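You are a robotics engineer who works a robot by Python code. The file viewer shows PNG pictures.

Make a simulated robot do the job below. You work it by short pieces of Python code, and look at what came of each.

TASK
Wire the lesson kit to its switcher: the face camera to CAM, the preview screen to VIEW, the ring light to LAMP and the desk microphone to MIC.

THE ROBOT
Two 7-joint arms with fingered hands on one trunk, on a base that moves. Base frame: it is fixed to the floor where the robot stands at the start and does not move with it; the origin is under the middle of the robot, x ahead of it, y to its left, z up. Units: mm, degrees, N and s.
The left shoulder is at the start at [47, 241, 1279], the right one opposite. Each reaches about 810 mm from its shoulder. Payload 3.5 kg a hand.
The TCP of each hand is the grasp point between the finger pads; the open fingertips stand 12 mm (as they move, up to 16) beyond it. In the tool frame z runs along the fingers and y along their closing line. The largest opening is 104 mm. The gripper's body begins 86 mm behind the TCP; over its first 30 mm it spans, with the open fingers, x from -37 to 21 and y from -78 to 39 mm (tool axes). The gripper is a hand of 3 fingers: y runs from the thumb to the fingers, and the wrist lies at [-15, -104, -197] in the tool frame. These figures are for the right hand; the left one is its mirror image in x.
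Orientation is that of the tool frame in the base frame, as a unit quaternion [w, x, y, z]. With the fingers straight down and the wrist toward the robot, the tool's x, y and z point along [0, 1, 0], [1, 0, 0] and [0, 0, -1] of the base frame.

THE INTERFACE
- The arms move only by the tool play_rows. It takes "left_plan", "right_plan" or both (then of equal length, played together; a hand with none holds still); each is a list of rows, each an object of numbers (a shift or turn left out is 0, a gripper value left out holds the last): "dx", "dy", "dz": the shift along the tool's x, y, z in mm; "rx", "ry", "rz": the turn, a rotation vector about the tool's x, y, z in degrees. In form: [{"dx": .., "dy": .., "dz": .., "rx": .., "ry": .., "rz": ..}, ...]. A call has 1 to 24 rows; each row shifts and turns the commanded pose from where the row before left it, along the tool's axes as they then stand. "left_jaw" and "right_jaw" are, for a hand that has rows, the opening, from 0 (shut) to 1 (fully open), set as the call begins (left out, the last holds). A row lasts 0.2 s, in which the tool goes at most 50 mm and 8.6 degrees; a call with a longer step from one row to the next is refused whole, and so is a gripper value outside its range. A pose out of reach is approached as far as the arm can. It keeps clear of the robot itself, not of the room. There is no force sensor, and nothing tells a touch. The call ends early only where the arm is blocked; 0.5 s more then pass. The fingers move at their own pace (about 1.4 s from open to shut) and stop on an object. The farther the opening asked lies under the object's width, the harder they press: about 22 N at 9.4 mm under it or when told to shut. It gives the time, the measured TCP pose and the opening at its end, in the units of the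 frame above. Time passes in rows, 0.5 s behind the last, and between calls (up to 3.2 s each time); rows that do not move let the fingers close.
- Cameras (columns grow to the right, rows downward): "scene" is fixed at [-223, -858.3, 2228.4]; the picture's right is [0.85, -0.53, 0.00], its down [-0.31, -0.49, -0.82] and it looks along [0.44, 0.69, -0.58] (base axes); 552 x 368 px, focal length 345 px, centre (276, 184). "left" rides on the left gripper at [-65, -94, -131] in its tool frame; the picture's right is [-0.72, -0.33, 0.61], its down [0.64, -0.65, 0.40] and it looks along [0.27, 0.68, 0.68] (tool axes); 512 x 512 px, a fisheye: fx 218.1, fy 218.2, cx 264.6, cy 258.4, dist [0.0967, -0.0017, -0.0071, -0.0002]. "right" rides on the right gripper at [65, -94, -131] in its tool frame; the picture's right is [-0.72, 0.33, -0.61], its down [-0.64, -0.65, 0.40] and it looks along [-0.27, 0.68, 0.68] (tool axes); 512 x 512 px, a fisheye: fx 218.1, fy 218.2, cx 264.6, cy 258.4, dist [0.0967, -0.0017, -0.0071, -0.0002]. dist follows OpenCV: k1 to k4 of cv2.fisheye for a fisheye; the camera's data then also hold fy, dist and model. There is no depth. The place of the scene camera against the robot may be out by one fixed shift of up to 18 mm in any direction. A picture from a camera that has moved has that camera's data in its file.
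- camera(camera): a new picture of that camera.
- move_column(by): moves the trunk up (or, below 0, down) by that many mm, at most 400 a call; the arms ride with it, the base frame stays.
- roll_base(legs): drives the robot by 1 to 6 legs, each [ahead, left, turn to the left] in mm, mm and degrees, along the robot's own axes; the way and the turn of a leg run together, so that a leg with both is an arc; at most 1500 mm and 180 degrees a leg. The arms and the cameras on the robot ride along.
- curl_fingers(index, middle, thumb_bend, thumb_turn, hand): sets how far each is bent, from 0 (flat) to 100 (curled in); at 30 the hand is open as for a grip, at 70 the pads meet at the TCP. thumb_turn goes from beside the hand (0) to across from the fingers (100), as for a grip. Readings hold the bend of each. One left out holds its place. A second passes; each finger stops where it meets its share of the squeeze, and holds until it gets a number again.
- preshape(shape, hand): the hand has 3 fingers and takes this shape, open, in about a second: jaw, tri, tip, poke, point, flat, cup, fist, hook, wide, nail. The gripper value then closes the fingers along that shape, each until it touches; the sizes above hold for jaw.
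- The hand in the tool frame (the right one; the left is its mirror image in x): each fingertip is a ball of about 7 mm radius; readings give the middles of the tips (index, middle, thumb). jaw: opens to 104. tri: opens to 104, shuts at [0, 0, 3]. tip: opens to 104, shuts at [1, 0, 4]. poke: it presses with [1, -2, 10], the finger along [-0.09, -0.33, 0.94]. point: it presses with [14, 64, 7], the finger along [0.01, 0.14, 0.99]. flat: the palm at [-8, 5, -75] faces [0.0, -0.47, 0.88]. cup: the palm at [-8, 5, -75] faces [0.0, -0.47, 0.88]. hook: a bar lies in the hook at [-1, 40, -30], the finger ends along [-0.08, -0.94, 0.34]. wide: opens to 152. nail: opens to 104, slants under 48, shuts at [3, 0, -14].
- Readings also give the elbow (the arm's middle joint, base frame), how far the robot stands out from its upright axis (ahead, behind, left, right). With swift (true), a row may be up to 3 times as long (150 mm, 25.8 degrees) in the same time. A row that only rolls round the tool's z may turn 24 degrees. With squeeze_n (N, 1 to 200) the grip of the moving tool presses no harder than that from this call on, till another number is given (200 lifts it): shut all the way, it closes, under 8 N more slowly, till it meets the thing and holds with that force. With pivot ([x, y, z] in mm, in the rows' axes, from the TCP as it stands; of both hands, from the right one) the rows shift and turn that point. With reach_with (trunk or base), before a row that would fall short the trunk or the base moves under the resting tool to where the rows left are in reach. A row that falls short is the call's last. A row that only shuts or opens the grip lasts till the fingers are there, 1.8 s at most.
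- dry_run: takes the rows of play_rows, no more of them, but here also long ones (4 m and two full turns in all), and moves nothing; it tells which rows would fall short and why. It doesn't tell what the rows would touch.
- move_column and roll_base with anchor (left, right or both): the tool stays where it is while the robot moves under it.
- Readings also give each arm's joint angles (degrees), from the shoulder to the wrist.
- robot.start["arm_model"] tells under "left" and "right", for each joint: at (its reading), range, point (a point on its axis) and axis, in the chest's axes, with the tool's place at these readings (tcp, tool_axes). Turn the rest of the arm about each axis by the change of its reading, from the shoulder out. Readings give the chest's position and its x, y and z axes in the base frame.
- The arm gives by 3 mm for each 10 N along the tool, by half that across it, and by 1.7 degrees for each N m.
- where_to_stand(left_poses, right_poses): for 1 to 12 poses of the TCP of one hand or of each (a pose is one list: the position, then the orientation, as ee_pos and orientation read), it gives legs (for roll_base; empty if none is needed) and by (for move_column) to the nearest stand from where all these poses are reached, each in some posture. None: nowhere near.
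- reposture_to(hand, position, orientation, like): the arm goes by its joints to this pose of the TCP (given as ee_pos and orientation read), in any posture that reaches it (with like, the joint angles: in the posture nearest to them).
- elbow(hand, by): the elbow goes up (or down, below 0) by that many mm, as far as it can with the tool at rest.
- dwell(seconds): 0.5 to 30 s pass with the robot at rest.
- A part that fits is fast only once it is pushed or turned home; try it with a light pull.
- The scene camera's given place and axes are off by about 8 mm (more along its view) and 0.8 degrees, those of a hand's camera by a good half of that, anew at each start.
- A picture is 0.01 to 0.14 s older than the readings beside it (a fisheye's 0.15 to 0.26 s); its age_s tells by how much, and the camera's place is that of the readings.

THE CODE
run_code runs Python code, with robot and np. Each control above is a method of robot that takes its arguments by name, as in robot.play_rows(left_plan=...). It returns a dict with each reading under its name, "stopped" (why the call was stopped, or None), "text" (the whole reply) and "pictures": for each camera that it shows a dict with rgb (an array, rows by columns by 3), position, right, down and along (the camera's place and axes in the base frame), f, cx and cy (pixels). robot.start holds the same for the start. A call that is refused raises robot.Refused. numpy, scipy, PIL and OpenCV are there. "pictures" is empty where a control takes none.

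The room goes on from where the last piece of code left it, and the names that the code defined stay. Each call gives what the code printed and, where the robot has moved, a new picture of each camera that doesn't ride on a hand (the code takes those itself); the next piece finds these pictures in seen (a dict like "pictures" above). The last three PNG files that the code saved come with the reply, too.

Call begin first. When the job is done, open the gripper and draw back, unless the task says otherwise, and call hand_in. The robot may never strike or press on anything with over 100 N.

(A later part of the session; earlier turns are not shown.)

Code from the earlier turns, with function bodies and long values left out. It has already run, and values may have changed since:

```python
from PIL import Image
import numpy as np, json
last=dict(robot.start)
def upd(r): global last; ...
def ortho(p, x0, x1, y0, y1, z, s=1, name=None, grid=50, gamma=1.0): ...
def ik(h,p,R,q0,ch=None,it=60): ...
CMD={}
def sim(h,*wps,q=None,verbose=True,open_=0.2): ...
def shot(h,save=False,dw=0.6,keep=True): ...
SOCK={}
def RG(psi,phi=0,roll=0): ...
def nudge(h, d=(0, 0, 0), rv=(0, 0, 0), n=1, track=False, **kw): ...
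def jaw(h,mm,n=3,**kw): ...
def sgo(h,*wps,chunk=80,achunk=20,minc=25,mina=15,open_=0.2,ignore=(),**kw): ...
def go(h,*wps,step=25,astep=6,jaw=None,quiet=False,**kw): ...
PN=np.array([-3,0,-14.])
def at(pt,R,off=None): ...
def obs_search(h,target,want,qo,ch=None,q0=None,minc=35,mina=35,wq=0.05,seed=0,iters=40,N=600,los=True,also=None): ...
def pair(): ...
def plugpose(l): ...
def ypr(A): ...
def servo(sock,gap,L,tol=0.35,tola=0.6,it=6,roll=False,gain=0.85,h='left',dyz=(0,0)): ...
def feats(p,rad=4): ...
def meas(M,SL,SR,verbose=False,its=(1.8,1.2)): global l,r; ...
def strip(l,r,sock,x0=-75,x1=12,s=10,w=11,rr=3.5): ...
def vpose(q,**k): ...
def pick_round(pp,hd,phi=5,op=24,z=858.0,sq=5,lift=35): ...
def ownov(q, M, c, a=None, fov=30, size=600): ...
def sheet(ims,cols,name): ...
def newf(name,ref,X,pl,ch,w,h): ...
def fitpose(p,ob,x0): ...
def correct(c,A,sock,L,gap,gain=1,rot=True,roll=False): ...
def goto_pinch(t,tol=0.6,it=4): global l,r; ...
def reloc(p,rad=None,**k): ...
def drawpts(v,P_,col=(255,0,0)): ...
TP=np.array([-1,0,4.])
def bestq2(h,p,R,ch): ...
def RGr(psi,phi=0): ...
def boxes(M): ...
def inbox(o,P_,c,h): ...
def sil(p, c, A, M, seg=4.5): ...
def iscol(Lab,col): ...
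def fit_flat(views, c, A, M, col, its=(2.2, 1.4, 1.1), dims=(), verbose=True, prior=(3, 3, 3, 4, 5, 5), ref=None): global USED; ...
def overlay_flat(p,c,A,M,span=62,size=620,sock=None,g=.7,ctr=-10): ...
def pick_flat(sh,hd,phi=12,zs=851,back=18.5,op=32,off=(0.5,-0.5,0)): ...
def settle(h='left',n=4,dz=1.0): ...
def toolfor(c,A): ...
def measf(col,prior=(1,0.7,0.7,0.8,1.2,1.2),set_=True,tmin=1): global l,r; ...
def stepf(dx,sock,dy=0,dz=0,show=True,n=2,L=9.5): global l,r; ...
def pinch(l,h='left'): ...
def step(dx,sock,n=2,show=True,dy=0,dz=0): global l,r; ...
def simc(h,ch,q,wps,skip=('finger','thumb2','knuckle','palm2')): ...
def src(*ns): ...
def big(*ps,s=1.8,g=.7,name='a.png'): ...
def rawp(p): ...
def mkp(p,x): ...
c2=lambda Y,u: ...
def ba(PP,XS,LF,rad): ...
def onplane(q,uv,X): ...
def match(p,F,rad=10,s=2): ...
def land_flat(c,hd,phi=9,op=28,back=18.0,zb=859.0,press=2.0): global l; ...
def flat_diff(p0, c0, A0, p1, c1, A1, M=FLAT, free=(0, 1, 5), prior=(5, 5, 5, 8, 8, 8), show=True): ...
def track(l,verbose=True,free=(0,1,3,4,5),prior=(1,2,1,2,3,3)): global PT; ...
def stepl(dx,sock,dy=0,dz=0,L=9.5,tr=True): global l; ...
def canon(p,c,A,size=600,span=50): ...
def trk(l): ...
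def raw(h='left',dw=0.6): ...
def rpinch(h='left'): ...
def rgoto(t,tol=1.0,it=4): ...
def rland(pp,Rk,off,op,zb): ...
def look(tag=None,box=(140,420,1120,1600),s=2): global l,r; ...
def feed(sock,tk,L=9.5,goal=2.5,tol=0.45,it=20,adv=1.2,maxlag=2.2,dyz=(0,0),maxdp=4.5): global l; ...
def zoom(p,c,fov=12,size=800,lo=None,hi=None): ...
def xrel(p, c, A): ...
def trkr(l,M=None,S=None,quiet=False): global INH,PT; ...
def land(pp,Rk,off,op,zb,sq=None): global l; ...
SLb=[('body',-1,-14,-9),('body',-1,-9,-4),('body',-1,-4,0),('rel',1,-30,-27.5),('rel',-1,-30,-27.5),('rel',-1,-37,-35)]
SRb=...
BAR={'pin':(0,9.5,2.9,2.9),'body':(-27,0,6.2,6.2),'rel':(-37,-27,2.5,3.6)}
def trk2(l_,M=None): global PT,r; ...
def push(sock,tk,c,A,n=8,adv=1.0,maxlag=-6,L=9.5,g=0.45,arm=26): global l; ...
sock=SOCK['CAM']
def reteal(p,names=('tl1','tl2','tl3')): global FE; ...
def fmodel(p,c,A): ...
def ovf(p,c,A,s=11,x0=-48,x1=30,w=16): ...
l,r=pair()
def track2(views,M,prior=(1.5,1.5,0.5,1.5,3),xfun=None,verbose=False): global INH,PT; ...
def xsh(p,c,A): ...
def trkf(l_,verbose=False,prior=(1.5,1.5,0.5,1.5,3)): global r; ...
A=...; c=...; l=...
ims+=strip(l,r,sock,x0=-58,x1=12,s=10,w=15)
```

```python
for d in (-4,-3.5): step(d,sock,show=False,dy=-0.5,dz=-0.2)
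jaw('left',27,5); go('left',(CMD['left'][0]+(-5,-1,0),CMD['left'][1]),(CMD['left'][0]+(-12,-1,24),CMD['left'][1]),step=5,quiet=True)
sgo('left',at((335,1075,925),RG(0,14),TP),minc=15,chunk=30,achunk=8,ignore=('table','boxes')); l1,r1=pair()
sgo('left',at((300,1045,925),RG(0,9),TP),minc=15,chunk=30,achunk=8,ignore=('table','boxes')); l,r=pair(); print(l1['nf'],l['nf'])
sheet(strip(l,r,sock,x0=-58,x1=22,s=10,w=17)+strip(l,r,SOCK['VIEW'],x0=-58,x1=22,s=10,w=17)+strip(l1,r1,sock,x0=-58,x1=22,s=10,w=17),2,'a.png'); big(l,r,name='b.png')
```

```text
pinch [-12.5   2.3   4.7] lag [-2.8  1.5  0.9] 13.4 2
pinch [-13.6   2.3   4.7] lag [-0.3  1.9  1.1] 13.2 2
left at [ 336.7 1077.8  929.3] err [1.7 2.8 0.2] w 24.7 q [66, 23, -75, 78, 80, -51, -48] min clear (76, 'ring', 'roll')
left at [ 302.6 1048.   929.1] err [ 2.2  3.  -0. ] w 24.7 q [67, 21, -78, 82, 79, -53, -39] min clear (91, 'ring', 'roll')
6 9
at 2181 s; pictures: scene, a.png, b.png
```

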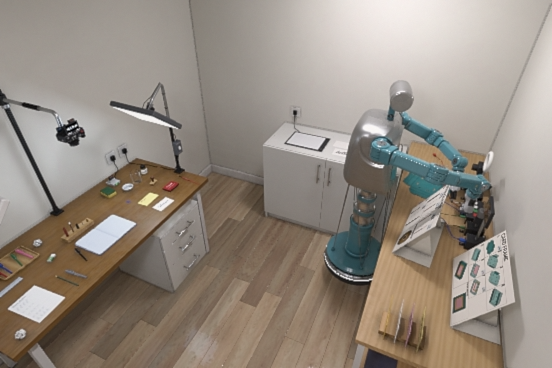

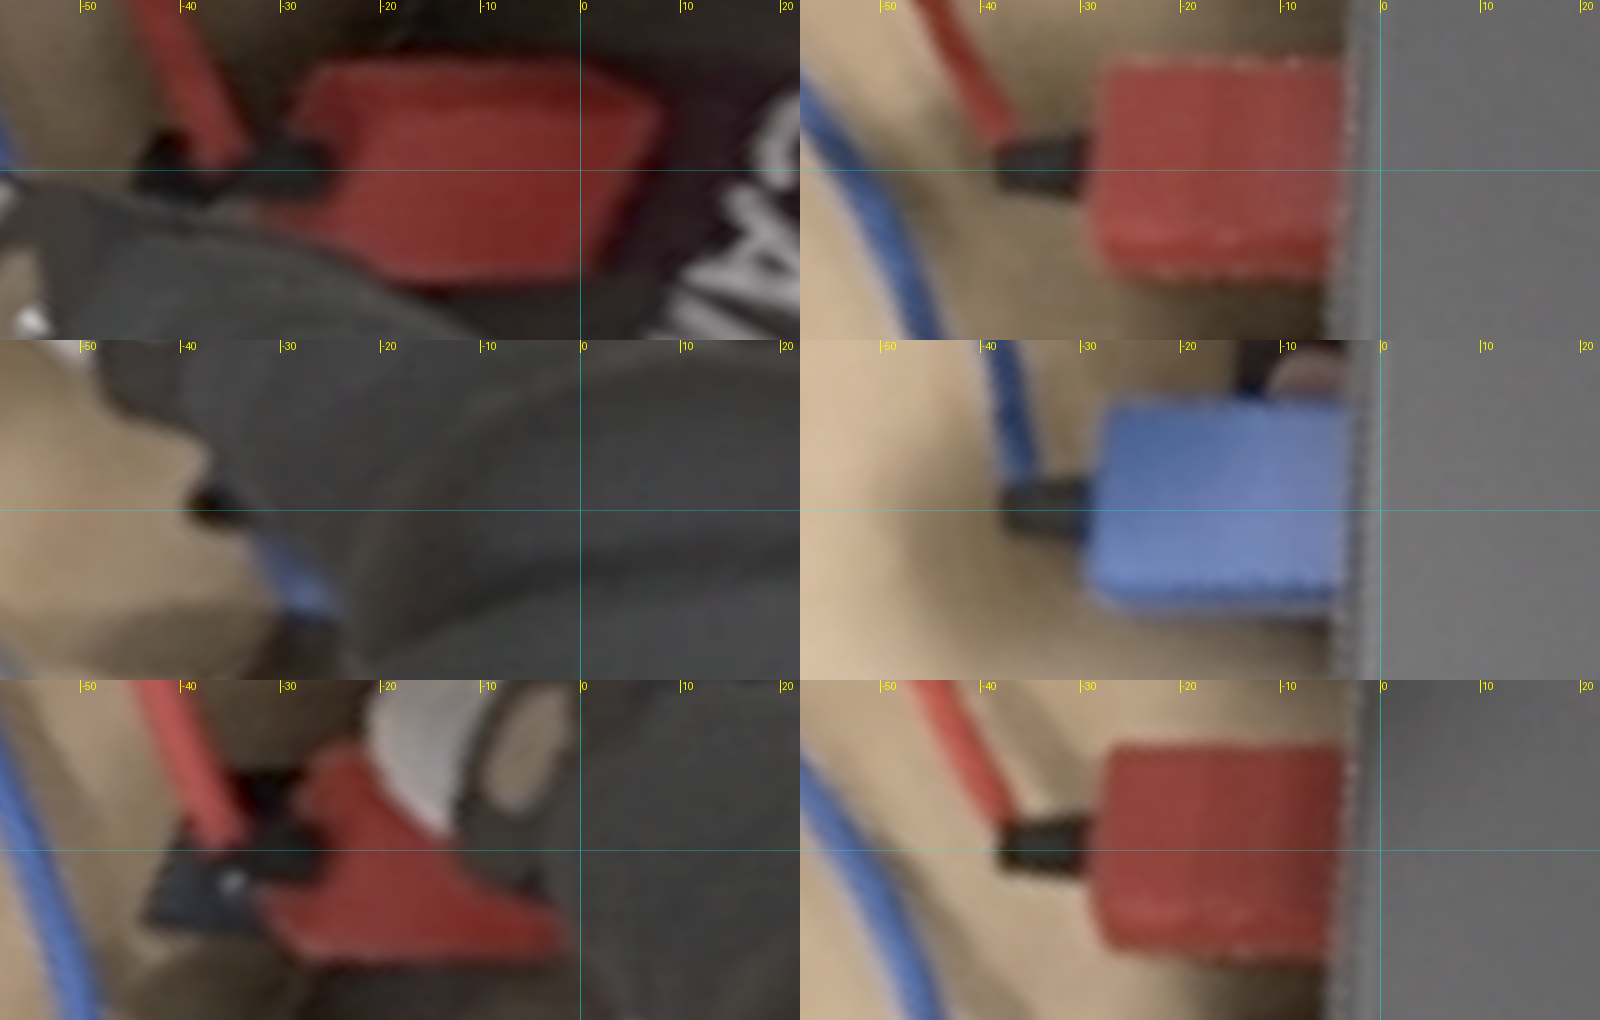

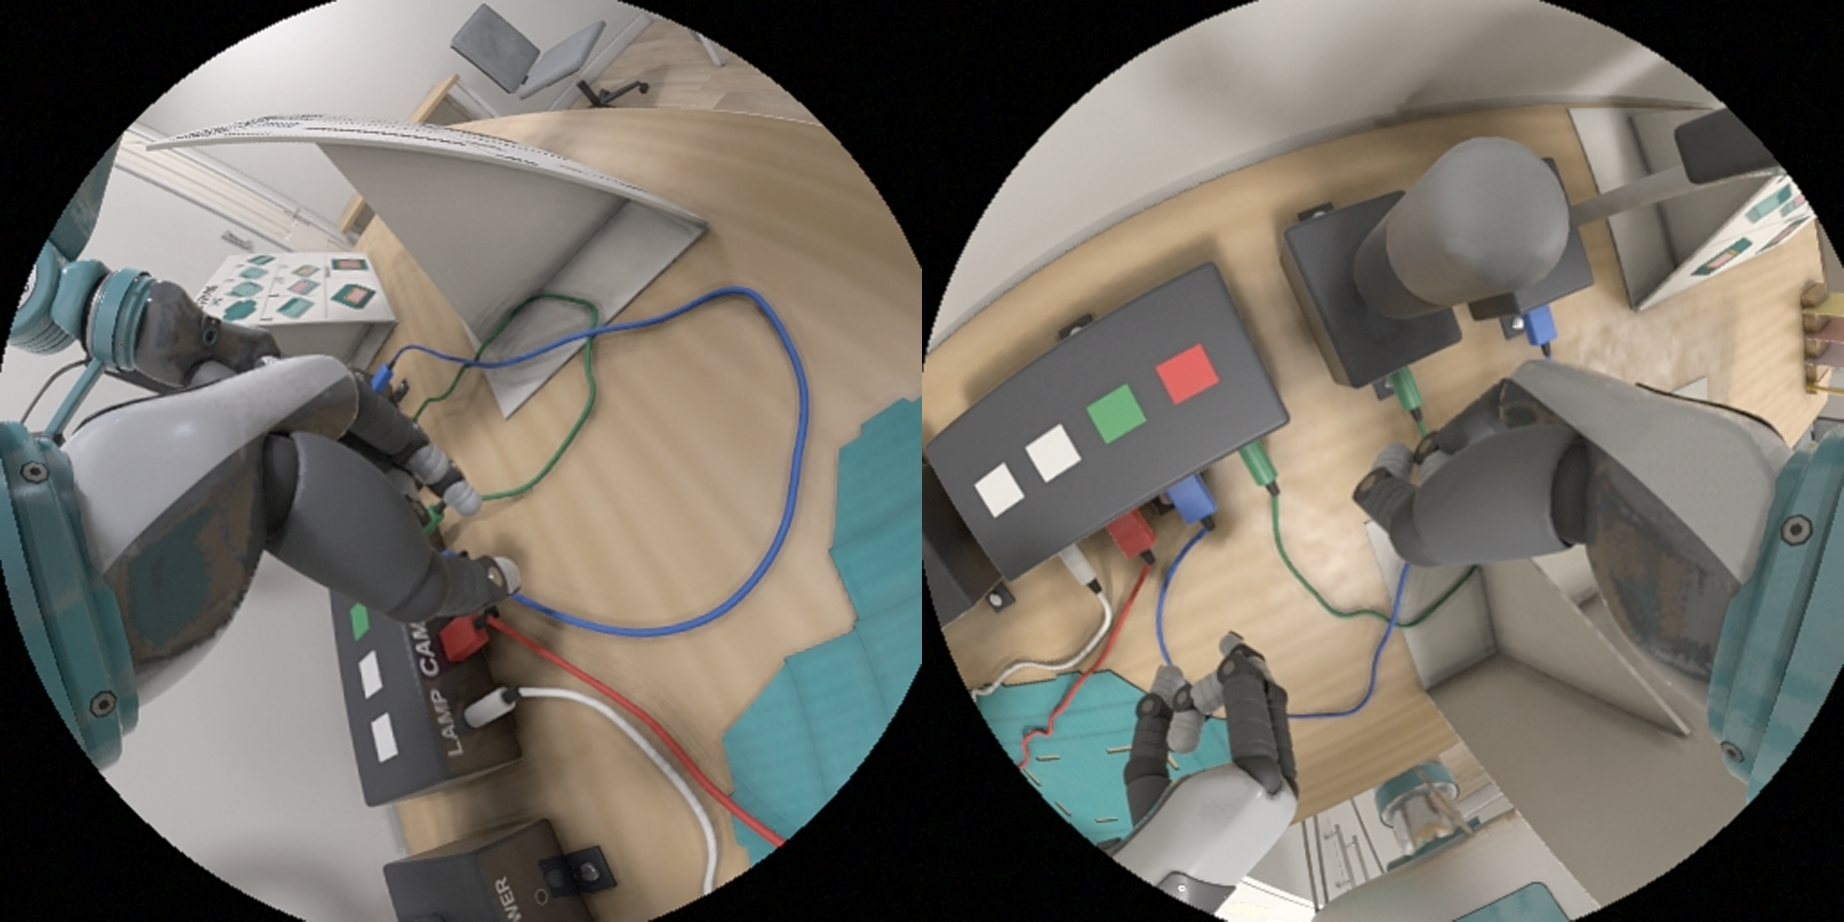

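```python
sgo('left',at((280,1130,970),RG(5,10),TP),at((260,1260,985),RG(25,10),TP),at((270,1340,975),RG(45,9),TP),minc=25,chunk=50)
a=raw(); ortho(a,60,400,1180,1700,858,s=3,grid=50,gamma=.7,name='a.png'); big(a,name='b.png')
```

```text
left at [ 269.2 1342.6  978.7] err [-1.   2.3 -0.4] w 24.7 q [59, 71, -68, 115, 67, -46, -2] min clear (72, 'camhead', 'finger')
at 2187 s; pictures: scene, a.png, b.png
```

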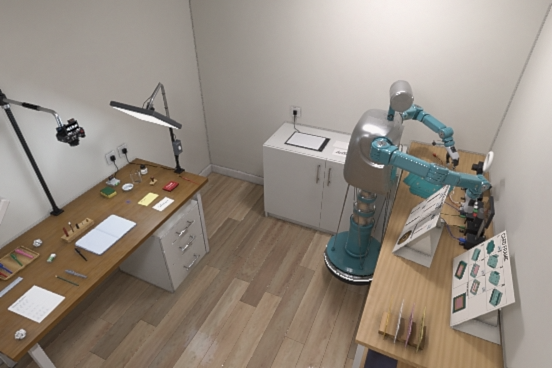

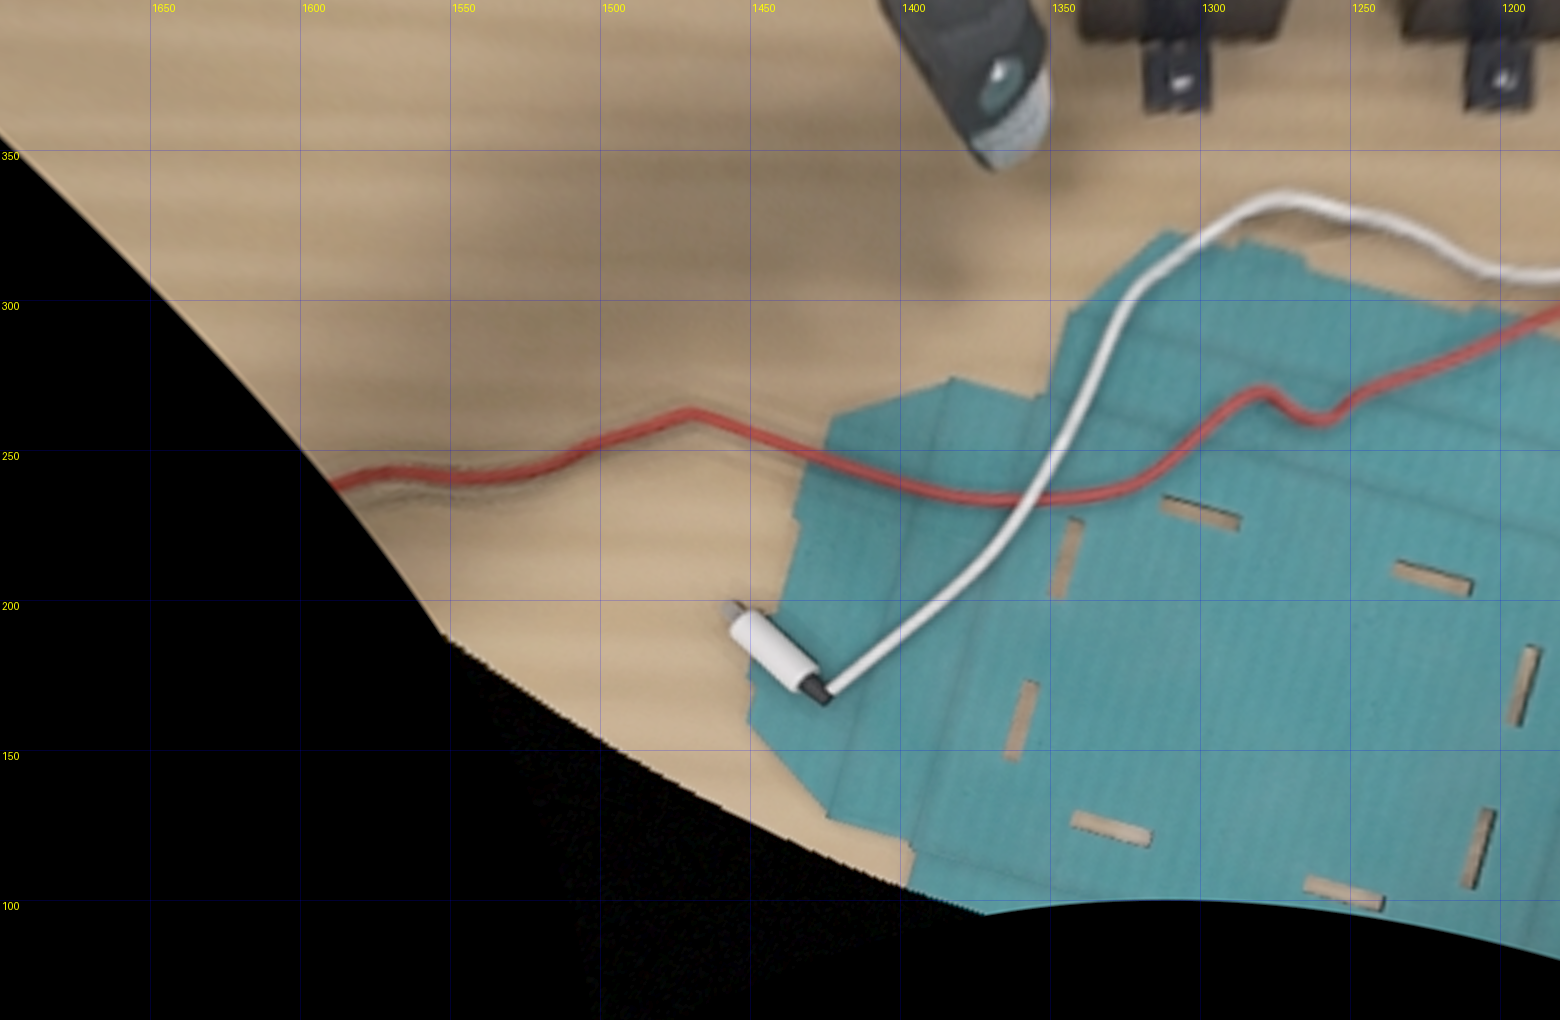

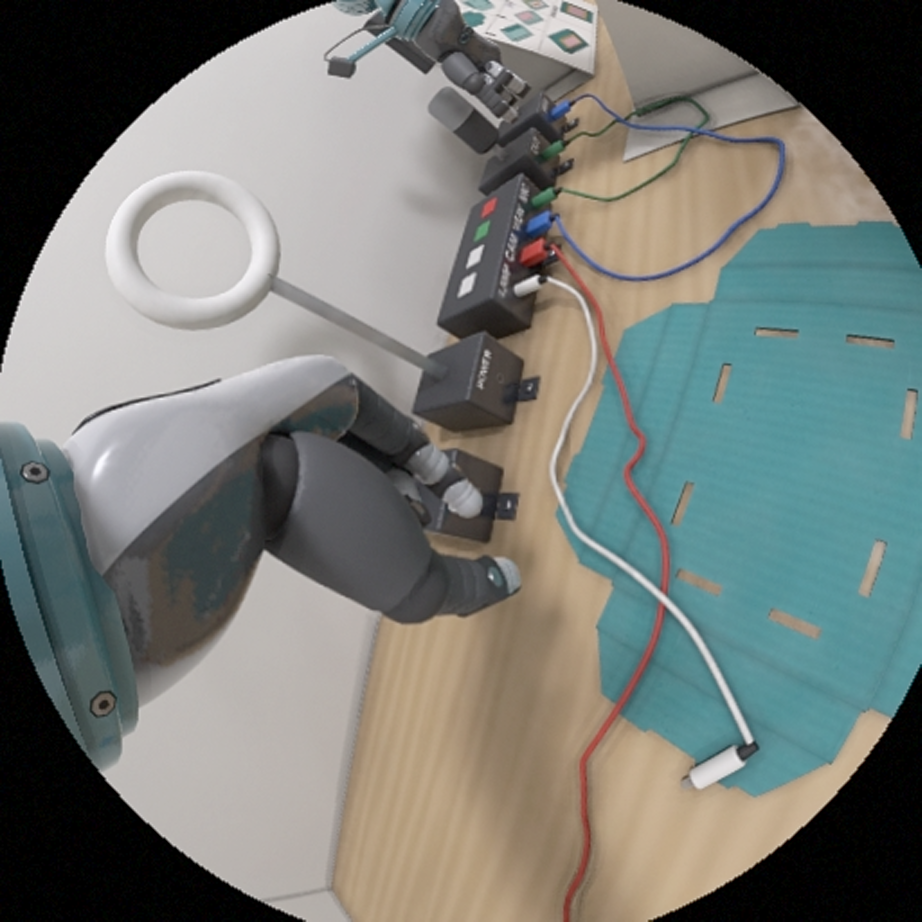

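```python
for phi in (30,):
    sim('left',at((215,1420,930),RG(52,phi)),at((181,1438,862),RG(52,phi)),at((181,1438,930),RG(52,phi)),at((170,1340,950),RG(20,phi)),at((190,1240,940),RG(0,phi)),at((260,1200,915),RG(0,phi)),at((330,1196,890),RG(0,phi)),at(SOCK['POWER']-(25,0,0),RG(0,phi)),at(SOCK['POWER']-(17,0,0),RG(3,phi)))
qL=ik('left',*at(SOCK['POWER']-(25,0,0),RG(3,30)),np.array([59,36,-77,75,88,-32,-76.]))[0]
res=[]
for seed,want in enumerate([(420,1080,1090),(400,1070,1060),(430,1060,1100),(385,1090,1070)]):
    res.append(obs_search('right',(365,1196,882),want,qL,minc=28,mina=38,seed=seed,wq=0.1,also=(434,1070,912)))
```

```text
[ 220.9 1427.6  919.4] ok q [39, 83, -72, 125, 11, -40, 33] margin 19 clear (76, 'table', 'finger') arms (383, 'knuckle', 'thumb2')
[ 186.9 1445.6  851.4] ok q [29, 81, -75, 118, -12, -34, 50] margin 26 clear (8, 'table', 'finger') arms (443, 'upper', 'upper')
[ 186.9 1445.6  919.4] ok q [35, 90, -73, 129, 2, -36, 42] margin 15 clear (42, 'table', 'finger') arms (444, 'upper', 'upper')
[ 179.  1343.3  939.4] ok q [39, 86, -72, 133, 31, -24, -5] margin 11 clear (81, 'table', 'finger') arms (391, 'knuckle', 'thumb2')
[ 199.6 1240.   929.4] ok q [50, 68, -77, 127, 54, -31, -37] margin 17 clear (86, 'table', 'finger') arms (300, 'finger', 'thumb2')
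[ 269.6 1200.   904.4] ok q [54, 53, -78, 110, 59, -33, -42] margin 34 clear (61, 'table', 'finger') arms (239, 'knuckle', 'thumb2')
[ 339.6 1196.   879.4] ok q [60, 43, -81, 89, 77, -29, -61] margin 55 clear (36, 'table', 'finger') arms (225, 'knuckle', 'thumb2')
[ 374.9 1196.1  870.5] ok q [61, 37, -81, 78, 88, -30, -73] margin 60 clear (9, 'boxes', 'finger') arms (226, 'knuckle', 'thumb2')
[ 382.9 1196.6  870.5] ok q [62, 37, -81, 77, 84, -29, -68] margin 60 clear (-1, 'boxes', 'finger') arms (226, 'knuckle', 'thumb2')
[88, -4, -110, 39, 107, -78, 105] {'cam': array([ 420., 1080., 1090.]), 'dist': 244, 'clear': 30, 'arms': 78, 'margin': 19, 'off': 41, 'mask': 107, 'J': 5} tcp [ 344. 1061.  941.] z [-0.36, 0.56, -0.75]
[90, -4, -117, 49, 114, -78, 139] {'cam': array([ 400., 1070., 1060.]), 'dist': 221, 'clear': 28, 'arms': 78, 'margin': 19, 'off': 48, 'mask': 81, 'J': 9} tcp [ 304. 1069.  922.] z [-0.19, 0.57, -0.8]
[89, -1, -110, 40, 107, -78, 105] {'cam': array([ 430., 1060., 1100.]), 'dist': 265, 'clear': 31, 'arms': 97, 'margin': 22, 'off': 43, 'mask': 101, 'J': 5} tcp [ 355. 1042.  950.] z [-0.33, 0.57, -0.75]
[90, -1, -113, 53, 107, -78, 122] {'cam': array([ 385., 1090., 1070.]), 'dist': 217, 'clear': 28, 'arms': 83, 'margin': 22, 'off': 48, 'mask': 72, 'J': 5} tcp [ 298. 1066.  928.] z [-0.34, 0.53, -0.78]
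at 2187 s; pictures: none, as the robot has not moved
```

```python
qO,PO,RO=res[2]; sim('right',(PO+(0,0,6),RO)); sgo('right',(PO+(0,0,6),RO),chunk=30,achunk=8,minc=20)
upd(robot.preshape(shape='nail',hand='left')); jaw('left',24,5,squeeze_n=5)
sgo('left',at((235,1400,935),RG(50,22)),minc=25,ignore=('table',),achunk=10); a1=raw()
sgo('left',at((212,1420,900),RG(52,30)),minc=25,ignore=('table',),achunk=10); a2=raw()
sheet([np.array(ortho(p,140,230,1395,1485,859.5,s=8,grid=10,gamma=.8)) for p in (a1,a2)],2,'a.png'); big(a2,name='b.png')
```

```text
[ 355.4 1042.3  956.1] ok q [90, -1, -109, 41, 107, -79, 106] margin 22 clear (30, 'mic', 'palm2') arms (253, 'knuckle', 'thumb2')
right at [ 356.9 1041.4  956.8] err [ 1.5 -0.8  0.7] w 0.0 q [89, -1, -107, 40, 104, -80, 105] min clear (26, 'mic', 'palm2')
left at [ 238.6 1408.3  923.9] err [-1.5  2.2  0.8] w 24.5 q [44, 80, -70, 120, 32, -36, 18] min clear (95, 'camhead', 'knuckle')
left at [ 216.6 1432.2  888.1] err [-1.3  4.7 -1.3] w 24.5 q [33, 80, -70, 121, 3, -38, 37] min clear (101, 'cab', 'cam')
at 2198 s; pictures: scene, a.png, b.png
```

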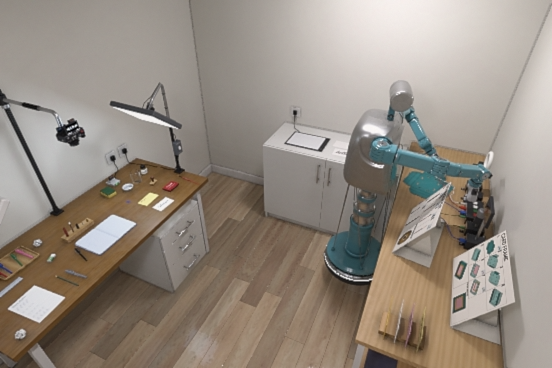

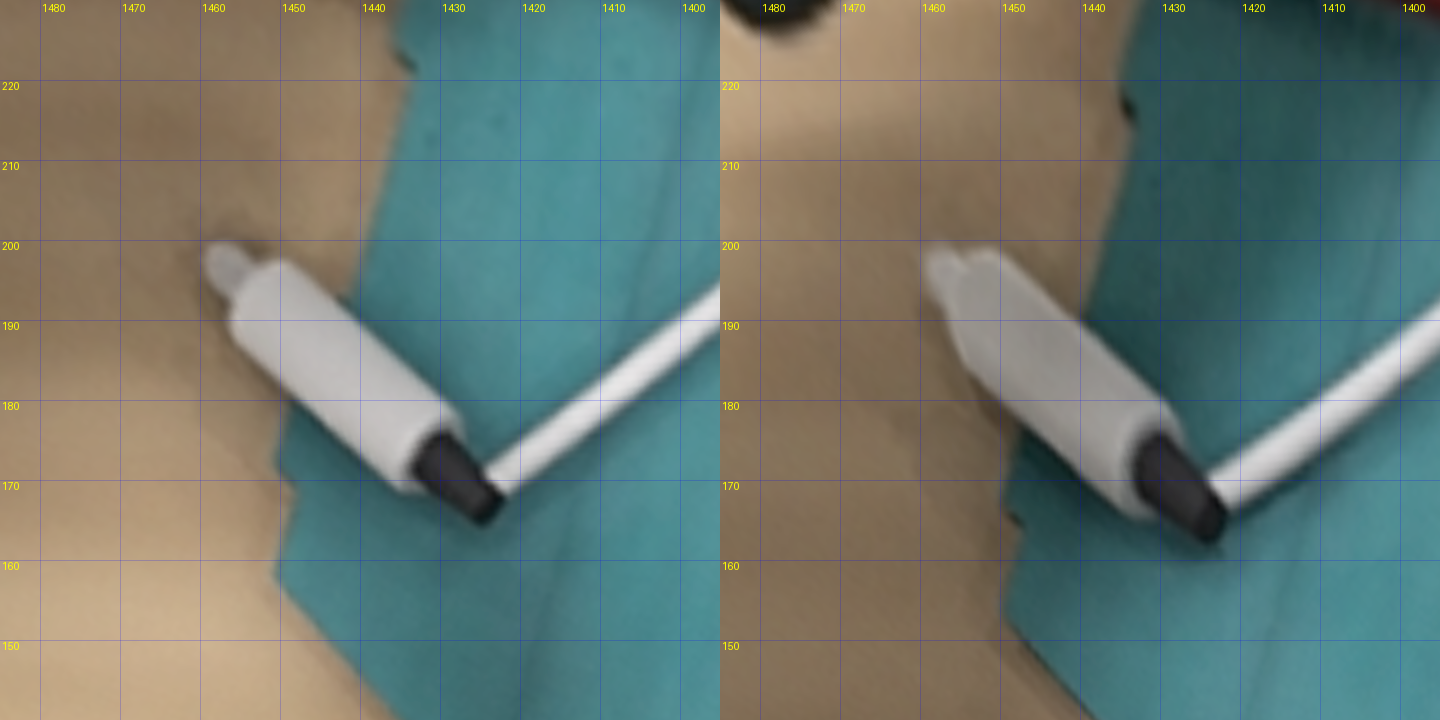

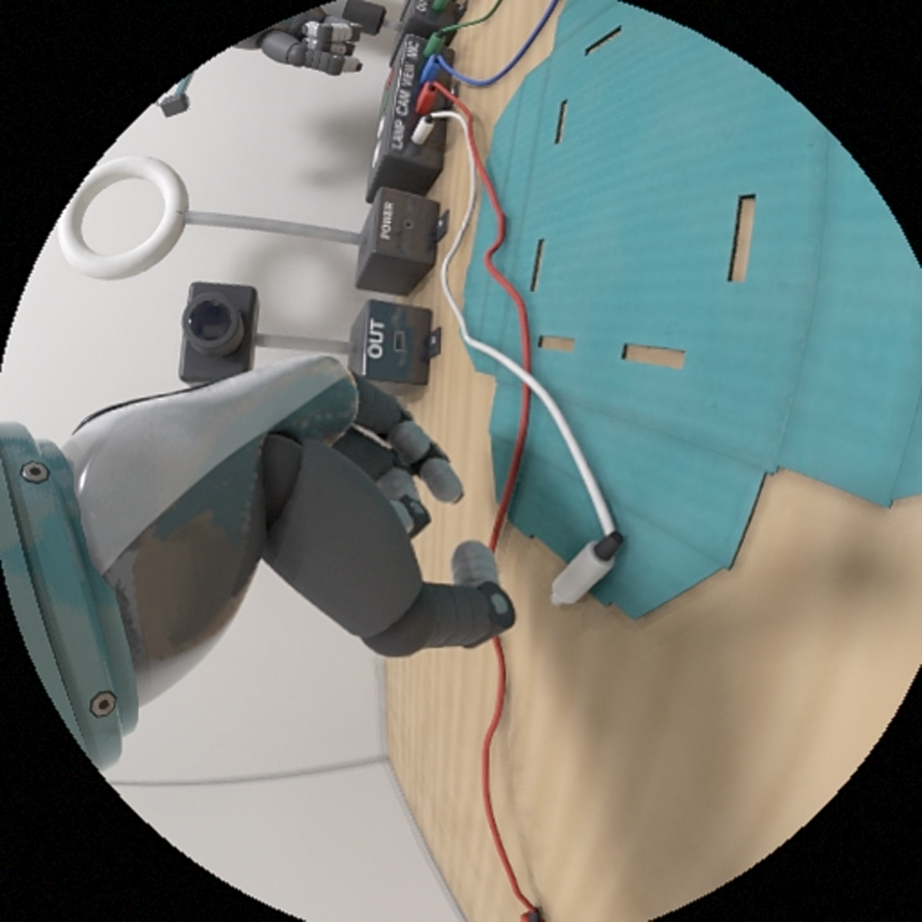

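```python
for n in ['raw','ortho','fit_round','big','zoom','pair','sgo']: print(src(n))
l=raw('left'); big(l,name='a.png')
```

```text
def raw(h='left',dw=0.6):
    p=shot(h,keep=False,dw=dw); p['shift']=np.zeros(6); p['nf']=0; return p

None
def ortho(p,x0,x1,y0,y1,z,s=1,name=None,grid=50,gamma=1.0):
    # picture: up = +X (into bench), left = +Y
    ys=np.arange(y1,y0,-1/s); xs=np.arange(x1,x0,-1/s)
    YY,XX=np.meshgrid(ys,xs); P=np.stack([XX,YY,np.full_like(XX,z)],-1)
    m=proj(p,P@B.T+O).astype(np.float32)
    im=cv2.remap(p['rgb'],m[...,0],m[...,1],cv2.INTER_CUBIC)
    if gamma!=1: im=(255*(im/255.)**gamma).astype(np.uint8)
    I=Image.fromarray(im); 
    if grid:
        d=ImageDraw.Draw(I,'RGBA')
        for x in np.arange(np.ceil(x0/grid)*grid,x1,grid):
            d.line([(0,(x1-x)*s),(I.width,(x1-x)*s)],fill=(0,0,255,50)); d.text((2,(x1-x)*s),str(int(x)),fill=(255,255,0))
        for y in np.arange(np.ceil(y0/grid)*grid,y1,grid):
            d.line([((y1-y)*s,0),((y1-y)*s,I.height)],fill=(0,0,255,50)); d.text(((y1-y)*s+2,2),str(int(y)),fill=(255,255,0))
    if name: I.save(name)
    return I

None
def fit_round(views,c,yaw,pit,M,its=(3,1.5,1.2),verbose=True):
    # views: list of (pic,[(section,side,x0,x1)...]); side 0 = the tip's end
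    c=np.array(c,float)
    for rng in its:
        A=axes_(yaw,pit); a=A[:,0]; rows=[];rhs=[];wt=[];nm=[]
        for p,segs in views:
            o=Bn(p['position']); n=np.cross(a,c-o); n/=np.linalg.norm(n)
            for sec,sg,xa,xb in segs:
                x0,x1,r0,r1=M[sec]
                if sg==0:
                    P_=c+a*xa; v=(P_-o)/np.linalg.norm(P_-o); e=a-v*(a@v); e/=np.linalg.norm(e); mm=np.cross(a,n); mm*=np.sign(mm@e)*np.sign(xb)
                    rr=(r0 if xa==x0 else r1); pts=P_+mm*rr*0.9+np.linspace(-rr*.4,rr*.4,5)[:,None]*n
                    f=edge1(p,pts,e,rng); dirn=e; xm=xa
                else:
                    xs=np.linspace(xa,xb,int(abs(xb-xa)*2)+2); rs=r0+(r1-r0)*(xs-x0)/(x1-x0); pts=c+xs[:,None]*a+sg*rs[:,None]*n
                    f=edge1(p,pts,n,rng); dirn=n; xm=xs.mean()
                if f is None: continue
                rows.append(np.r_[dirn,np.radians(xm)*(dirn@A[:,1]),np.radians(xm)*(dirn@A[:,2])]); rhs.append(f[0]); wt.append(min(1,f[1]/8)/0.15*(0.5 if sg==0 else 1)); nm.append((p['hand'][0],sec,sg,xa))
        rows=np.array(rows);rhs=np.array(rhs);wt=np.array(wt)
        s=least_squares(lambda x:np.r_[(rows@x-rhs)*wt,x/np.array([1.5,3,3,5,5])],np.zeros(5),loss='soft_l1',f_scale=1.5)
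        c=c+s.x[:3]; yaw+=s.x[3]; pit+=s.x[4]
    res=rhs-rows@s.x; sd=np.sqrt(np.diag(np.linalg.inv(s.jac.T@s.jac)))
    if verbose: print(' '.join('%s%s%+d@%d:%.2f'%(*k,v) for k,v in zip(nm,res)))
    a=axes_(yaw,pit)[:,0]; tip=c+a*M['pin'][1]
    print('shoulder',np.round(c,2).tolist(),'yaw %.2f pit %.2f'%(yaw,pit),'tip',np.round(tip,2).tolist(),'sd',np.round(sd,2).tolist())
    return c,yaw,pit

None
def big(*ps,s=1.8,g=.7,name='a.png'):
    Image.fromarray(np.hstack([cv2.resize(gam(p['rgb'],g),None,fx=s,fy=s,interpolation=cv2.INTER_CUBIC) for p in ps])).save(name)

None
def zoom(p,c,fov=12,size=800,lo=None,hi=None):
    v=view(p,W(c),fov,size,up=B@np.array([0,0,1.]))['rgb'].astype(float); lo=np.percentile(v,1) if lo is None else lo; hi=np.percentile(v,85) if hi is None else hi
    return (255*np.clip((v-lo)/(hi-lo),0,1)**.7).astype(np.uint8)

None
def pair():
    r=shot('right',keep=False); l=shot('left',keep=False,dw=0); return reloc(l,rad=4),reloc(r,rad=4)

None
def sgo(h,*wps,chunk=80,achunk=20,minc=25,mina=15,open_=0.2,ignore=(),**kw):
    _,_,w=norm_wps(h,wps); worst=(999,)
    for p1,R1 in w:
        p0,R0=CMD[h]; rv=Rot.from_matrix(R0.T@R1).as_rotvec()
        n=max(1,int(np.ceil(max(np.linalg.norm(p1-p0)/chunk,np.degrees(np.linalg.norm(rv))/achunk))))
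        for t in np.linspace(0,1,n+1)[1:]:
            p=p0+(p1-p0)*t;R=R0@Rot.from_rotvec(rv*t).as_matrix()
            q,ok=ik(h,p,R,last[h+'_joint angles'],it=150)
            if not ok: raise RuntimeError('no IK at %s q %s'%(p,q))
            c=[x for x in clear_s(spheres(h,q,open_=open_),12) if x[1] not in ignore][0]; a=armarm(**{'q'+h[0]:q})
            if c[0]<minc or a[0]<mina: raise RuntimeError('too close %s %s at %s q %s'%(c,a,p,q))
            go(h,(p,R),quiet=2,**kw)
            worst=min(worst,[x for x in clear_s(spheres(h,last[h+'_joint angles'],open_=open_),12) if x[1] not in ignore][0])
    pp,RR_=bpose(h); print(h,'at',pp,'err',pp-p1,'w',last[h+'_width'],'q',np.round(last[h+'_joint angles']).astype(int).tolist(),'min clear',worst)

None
at 2199 s; pictures: scene, a.png
```

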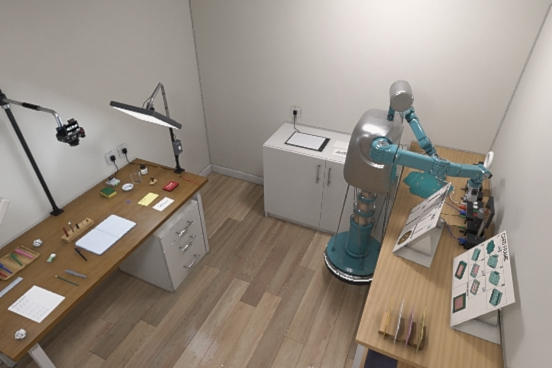

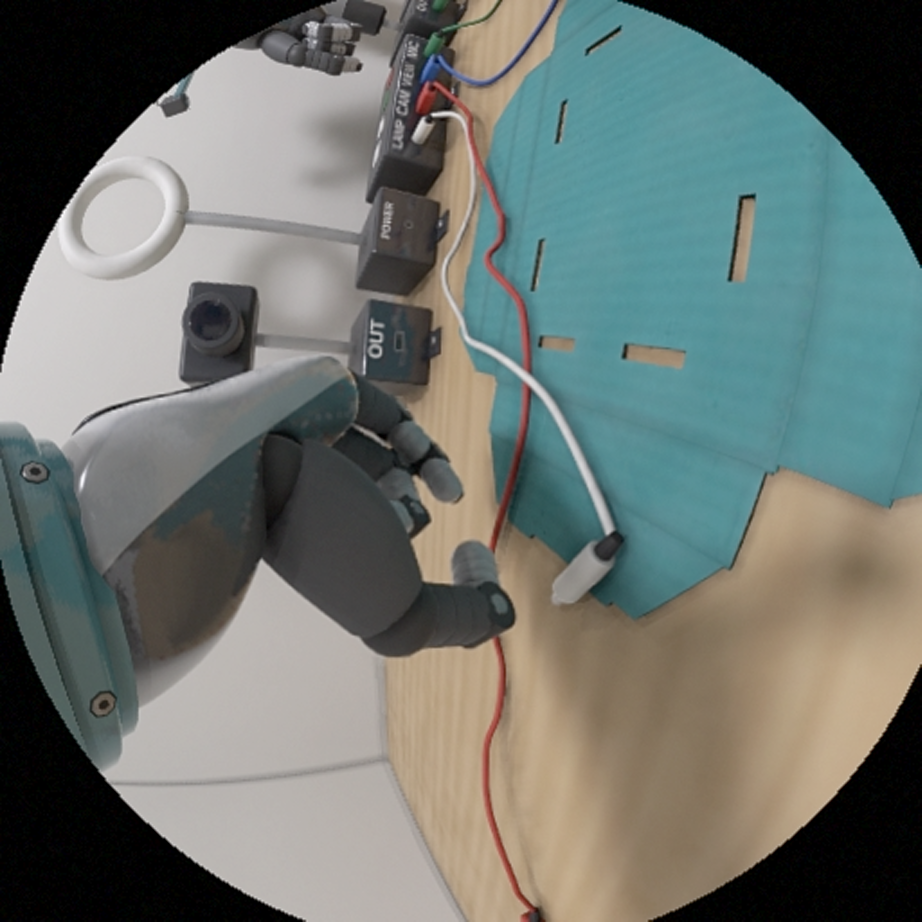

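```python
l0=l
ortho(l,140,230,1390,1490,859.7,s=9,name='a.png',grid=10,gamma=.8)
print(rpinch(), PN, SLb, SRb, BAR); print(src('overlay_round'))
```

```text
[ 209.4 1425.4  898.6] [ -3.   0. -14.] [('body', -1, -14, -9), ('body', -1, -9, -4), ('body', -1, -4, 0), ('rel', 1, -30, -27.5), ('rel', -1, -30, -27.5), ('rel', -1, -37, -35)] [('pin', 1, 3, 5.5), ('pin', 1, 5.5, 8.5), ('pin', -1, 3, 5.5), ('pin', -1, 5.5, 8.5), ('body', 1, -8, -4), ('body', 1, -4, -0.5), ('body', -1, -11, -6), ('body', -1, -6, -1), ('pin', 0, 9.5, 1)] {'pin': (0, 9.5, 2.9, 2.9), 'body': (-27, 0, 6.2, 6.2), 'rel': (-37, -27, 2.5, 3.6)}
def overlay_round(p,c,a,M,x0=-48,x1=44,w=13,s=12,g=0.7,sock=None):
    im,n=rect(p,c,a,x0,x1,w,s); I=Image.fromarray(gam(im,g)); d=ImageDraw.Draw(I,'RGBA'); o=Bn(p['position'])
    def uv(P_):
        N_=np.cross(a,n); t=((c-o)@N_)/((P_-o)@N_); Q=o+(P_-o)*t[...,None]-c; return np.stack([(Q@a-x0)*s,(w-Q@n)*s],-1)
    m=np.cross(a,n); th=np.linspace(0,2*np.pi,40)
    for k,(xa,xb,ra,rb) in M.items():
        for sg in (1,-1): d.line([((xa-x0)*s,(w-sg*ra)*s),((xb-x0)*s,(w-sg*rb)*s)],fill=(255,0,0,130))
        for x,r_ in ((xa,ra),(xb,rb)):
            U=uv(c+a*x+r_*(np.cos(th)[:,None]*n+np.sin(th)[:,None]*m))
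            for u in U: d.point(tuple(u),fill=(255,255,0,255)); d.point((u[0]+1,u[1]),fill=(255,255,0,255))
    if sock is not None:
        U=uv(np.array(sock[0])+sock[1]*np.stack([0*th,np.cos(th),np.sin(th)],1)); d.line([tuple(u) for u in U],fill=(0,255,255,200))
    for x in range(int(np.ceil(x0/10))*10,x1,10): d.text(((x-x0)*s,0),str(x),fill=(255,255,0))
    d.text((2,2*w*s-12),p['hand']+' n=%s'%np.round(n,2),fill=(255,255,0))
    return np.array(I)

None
at 2199 s; pictures: a.png
```

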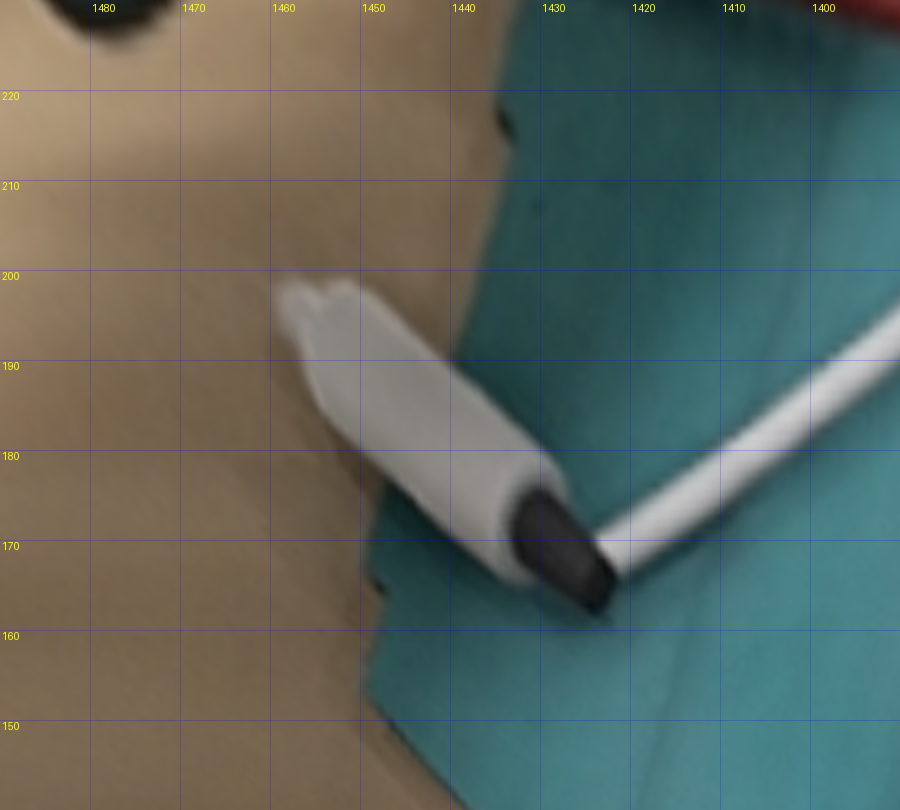

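```python
pp=np.array([178.8,1438.8,860.]); Rk=RG(49,30)
sgo('left',at(np.r_[pp[:2],895],Rk,PN),minc=12,ignore=('table',))
sgo('left',at(np.r_[pp[:2],878],Rk,PN),minc=12,ignore=('table',))
l1=raw('left'); print(rpinch())
a=np.array(ortho(l1,140,230,1390,1490,859.7,s=7,grid=10,gamma=.8))
Image.fromarray(a).save('a.png'); big(l1,name='b.png')
```

```text
left at [ 186.1 1448.   886. ] err [1.  1.9 1.6] w 24.5 q [29, 86, -71, 123, -5, -31, 44] min clear (80, 'cab', 'cam')
left at [ 184.7 1449.9  869.9] err [-0.4  3.9  2.5] w 24.5 q [27, 84, -72, 120, -9, -31, 46] min clear (66, 'cab', 'cam')
[ 179.2 1440.3  879.3]
at 2201 s; pictures: scene, a.png, b.png
```

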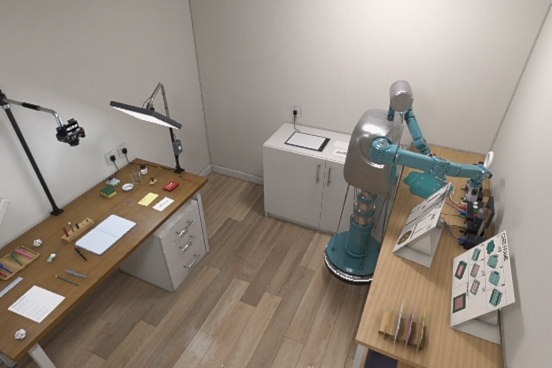

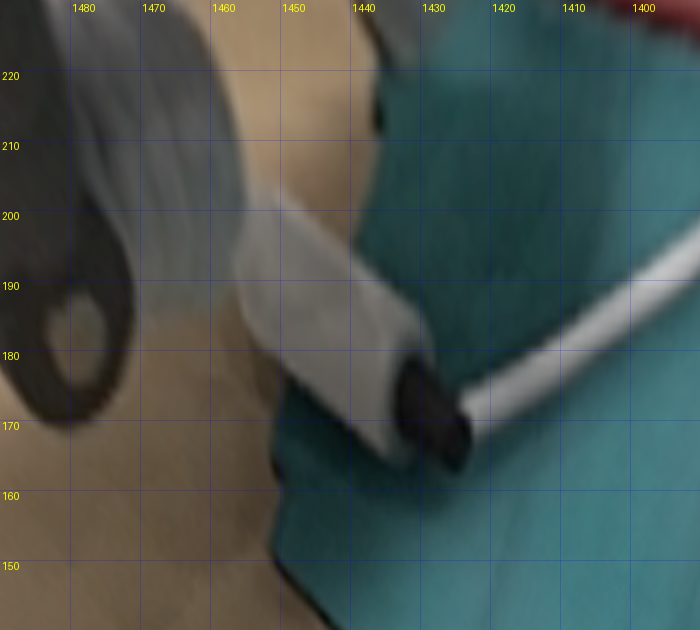

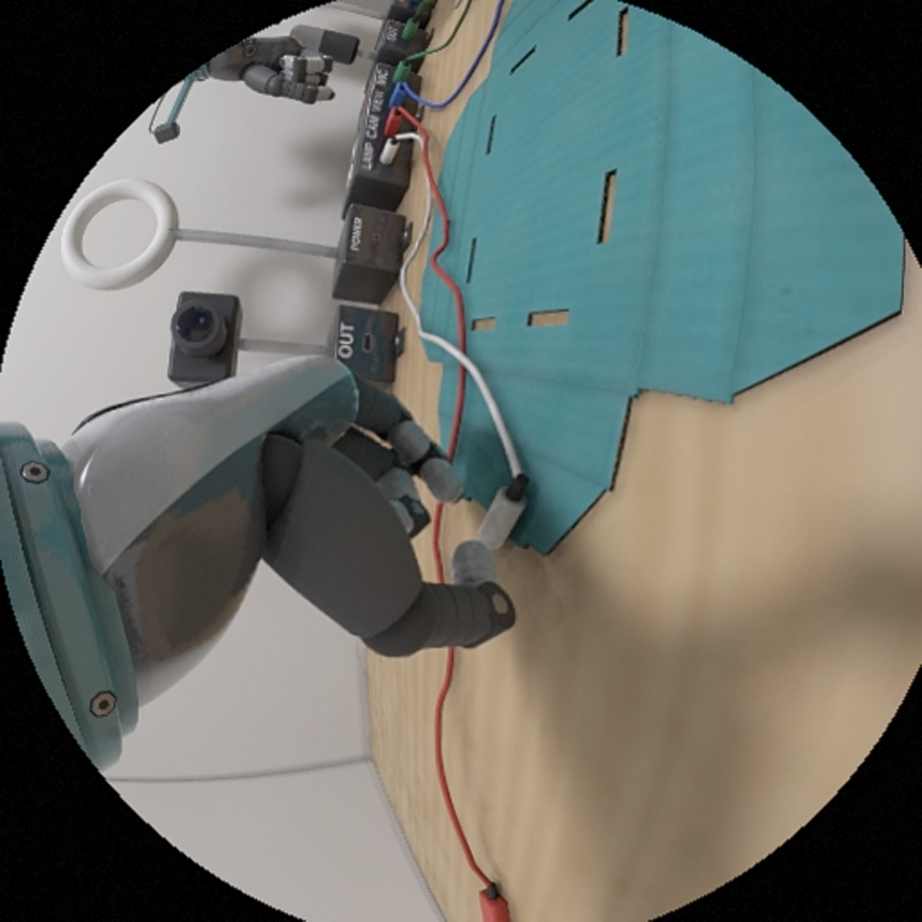

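```python
pp=np.array([179.3,1439.0,860.])
go('left',at(np.r_[pp[:2],869],Rk,PN),step=6,quiet=True)
rgoto(np.r_[pp[:2],864]); off=PN
lag=[rpinch()[2]-(CMD['left'][0]+Rk@np.array(off))[2]]; zs=[rpinch()[2]]
for k in range(6):
    nudge('left',(0,0,-1.2),track=True); zs.append(rpinch()[2]); lag.append(rpinch()[2]-(CMD['left'][0]+Rk@np.array(off))[2])
    if lag[-1]-np.median(lag[:3])>1.5 and k>=2: break
print(np.round(zs,1),np.round(lag,1),rpinch()-pp)
l1=raw('left')
Image.fromarray(zoom(l1,pp,fov=40,size=800)).save('a.png')
```

```text
[864.8 863.6 863.1 862.1 860.  860.6] [1.7 1.7 2.4 2.6 1.7 3.5] [ 0.3 -1.3  0.6]
at 2207 s; pictures: scene, a.png
```

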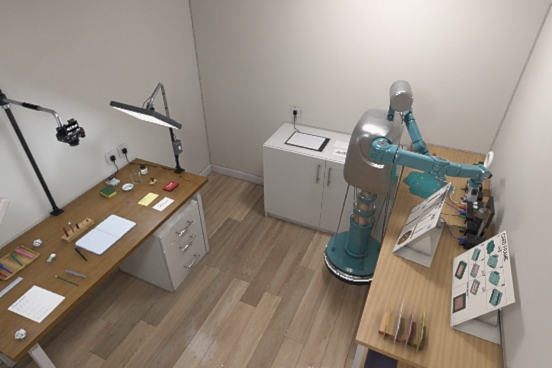

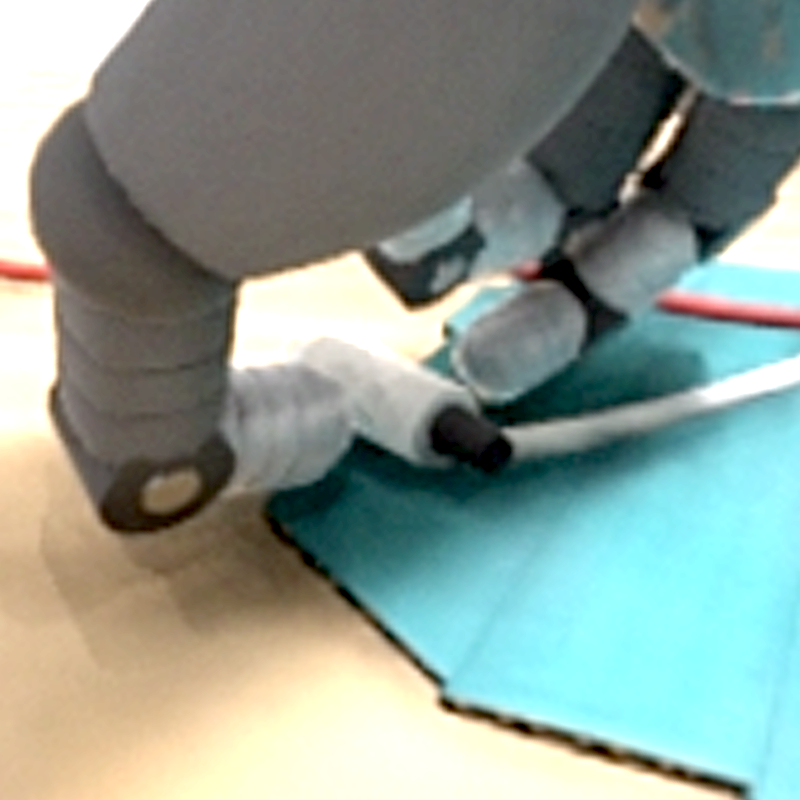

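```python
nudge('left',(0,0.6,1.2),track=True); print(rpinch())
jaw('left',0,8,squeeze_n=5); print(last['left_width'],rpinch())
l1=raw('left'); z1=zoom(l1,rpinch(),fov=36,size=600,hi=None)
for k in range(3): nudge('left',(0,0,6),track=True)
print(last['left_width'],rpinch())
l2=raw('left'); z2=zoom(l2,rpinch(),fov=36,size=600)
Image.fromarray(np.hstack([z1,z2])).save('a.png')
```

```text
[ 178.3 1439.4  859.8]
7.8 [ 178.1 1439.   859.9]
7.2 [ 179.8 1438.   876.8]
at 2213 s; pictures: scene, a.png
```

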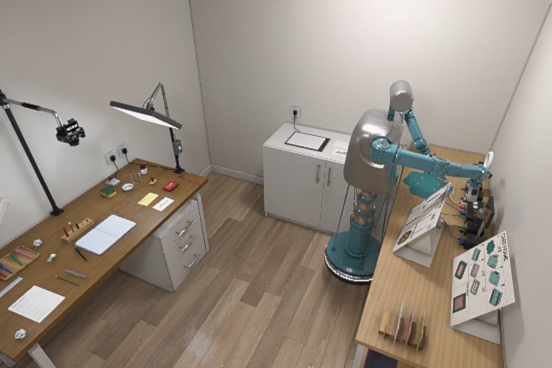

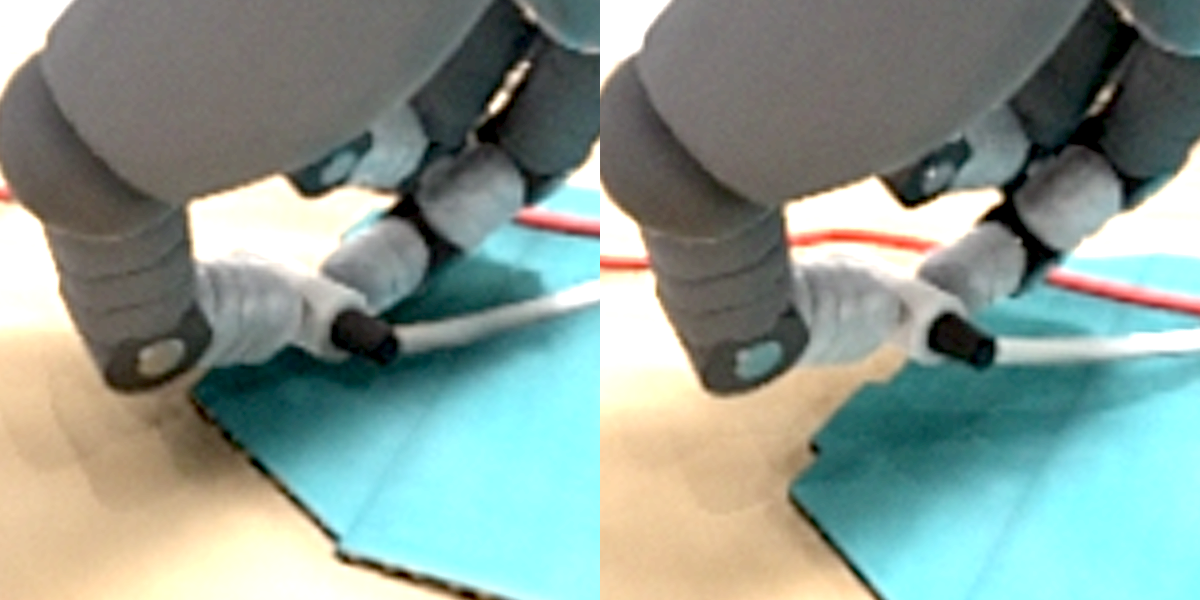

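```python
jaw('left',0,4,squeeze_n=10); print(last['left_width'])
for k in range(2): nudge('left',(0,0,8),track=True)
sgo('left',at((181,1438,925),RG(49,30),PN),minc=15,ignore=('table',),step=12)
sgo('left',at((170,1340,945),RG(20,30),PN),minc=15,ignore=('table',),step=15)
l1=raw('left'); r1=raw('right'); big(l1,r1,s=1.5)
```

```text
6.8
left at [ 186.8 1448.   915.5] err [-0.5  2.7  1.1] w 6.8 q [30, 90, -69, 127, 2, -31, 40] min clear (105, 'cab', 'cam')
left at [ 178.9 1346.   935.1] err [-0.1  2.7  0.7] w 6.8 q [34, 86, -67, 132, 29, -24, -4] min clear (112, 'cab', 'cam')
at 2220 s; pictures: scene, a.png
```

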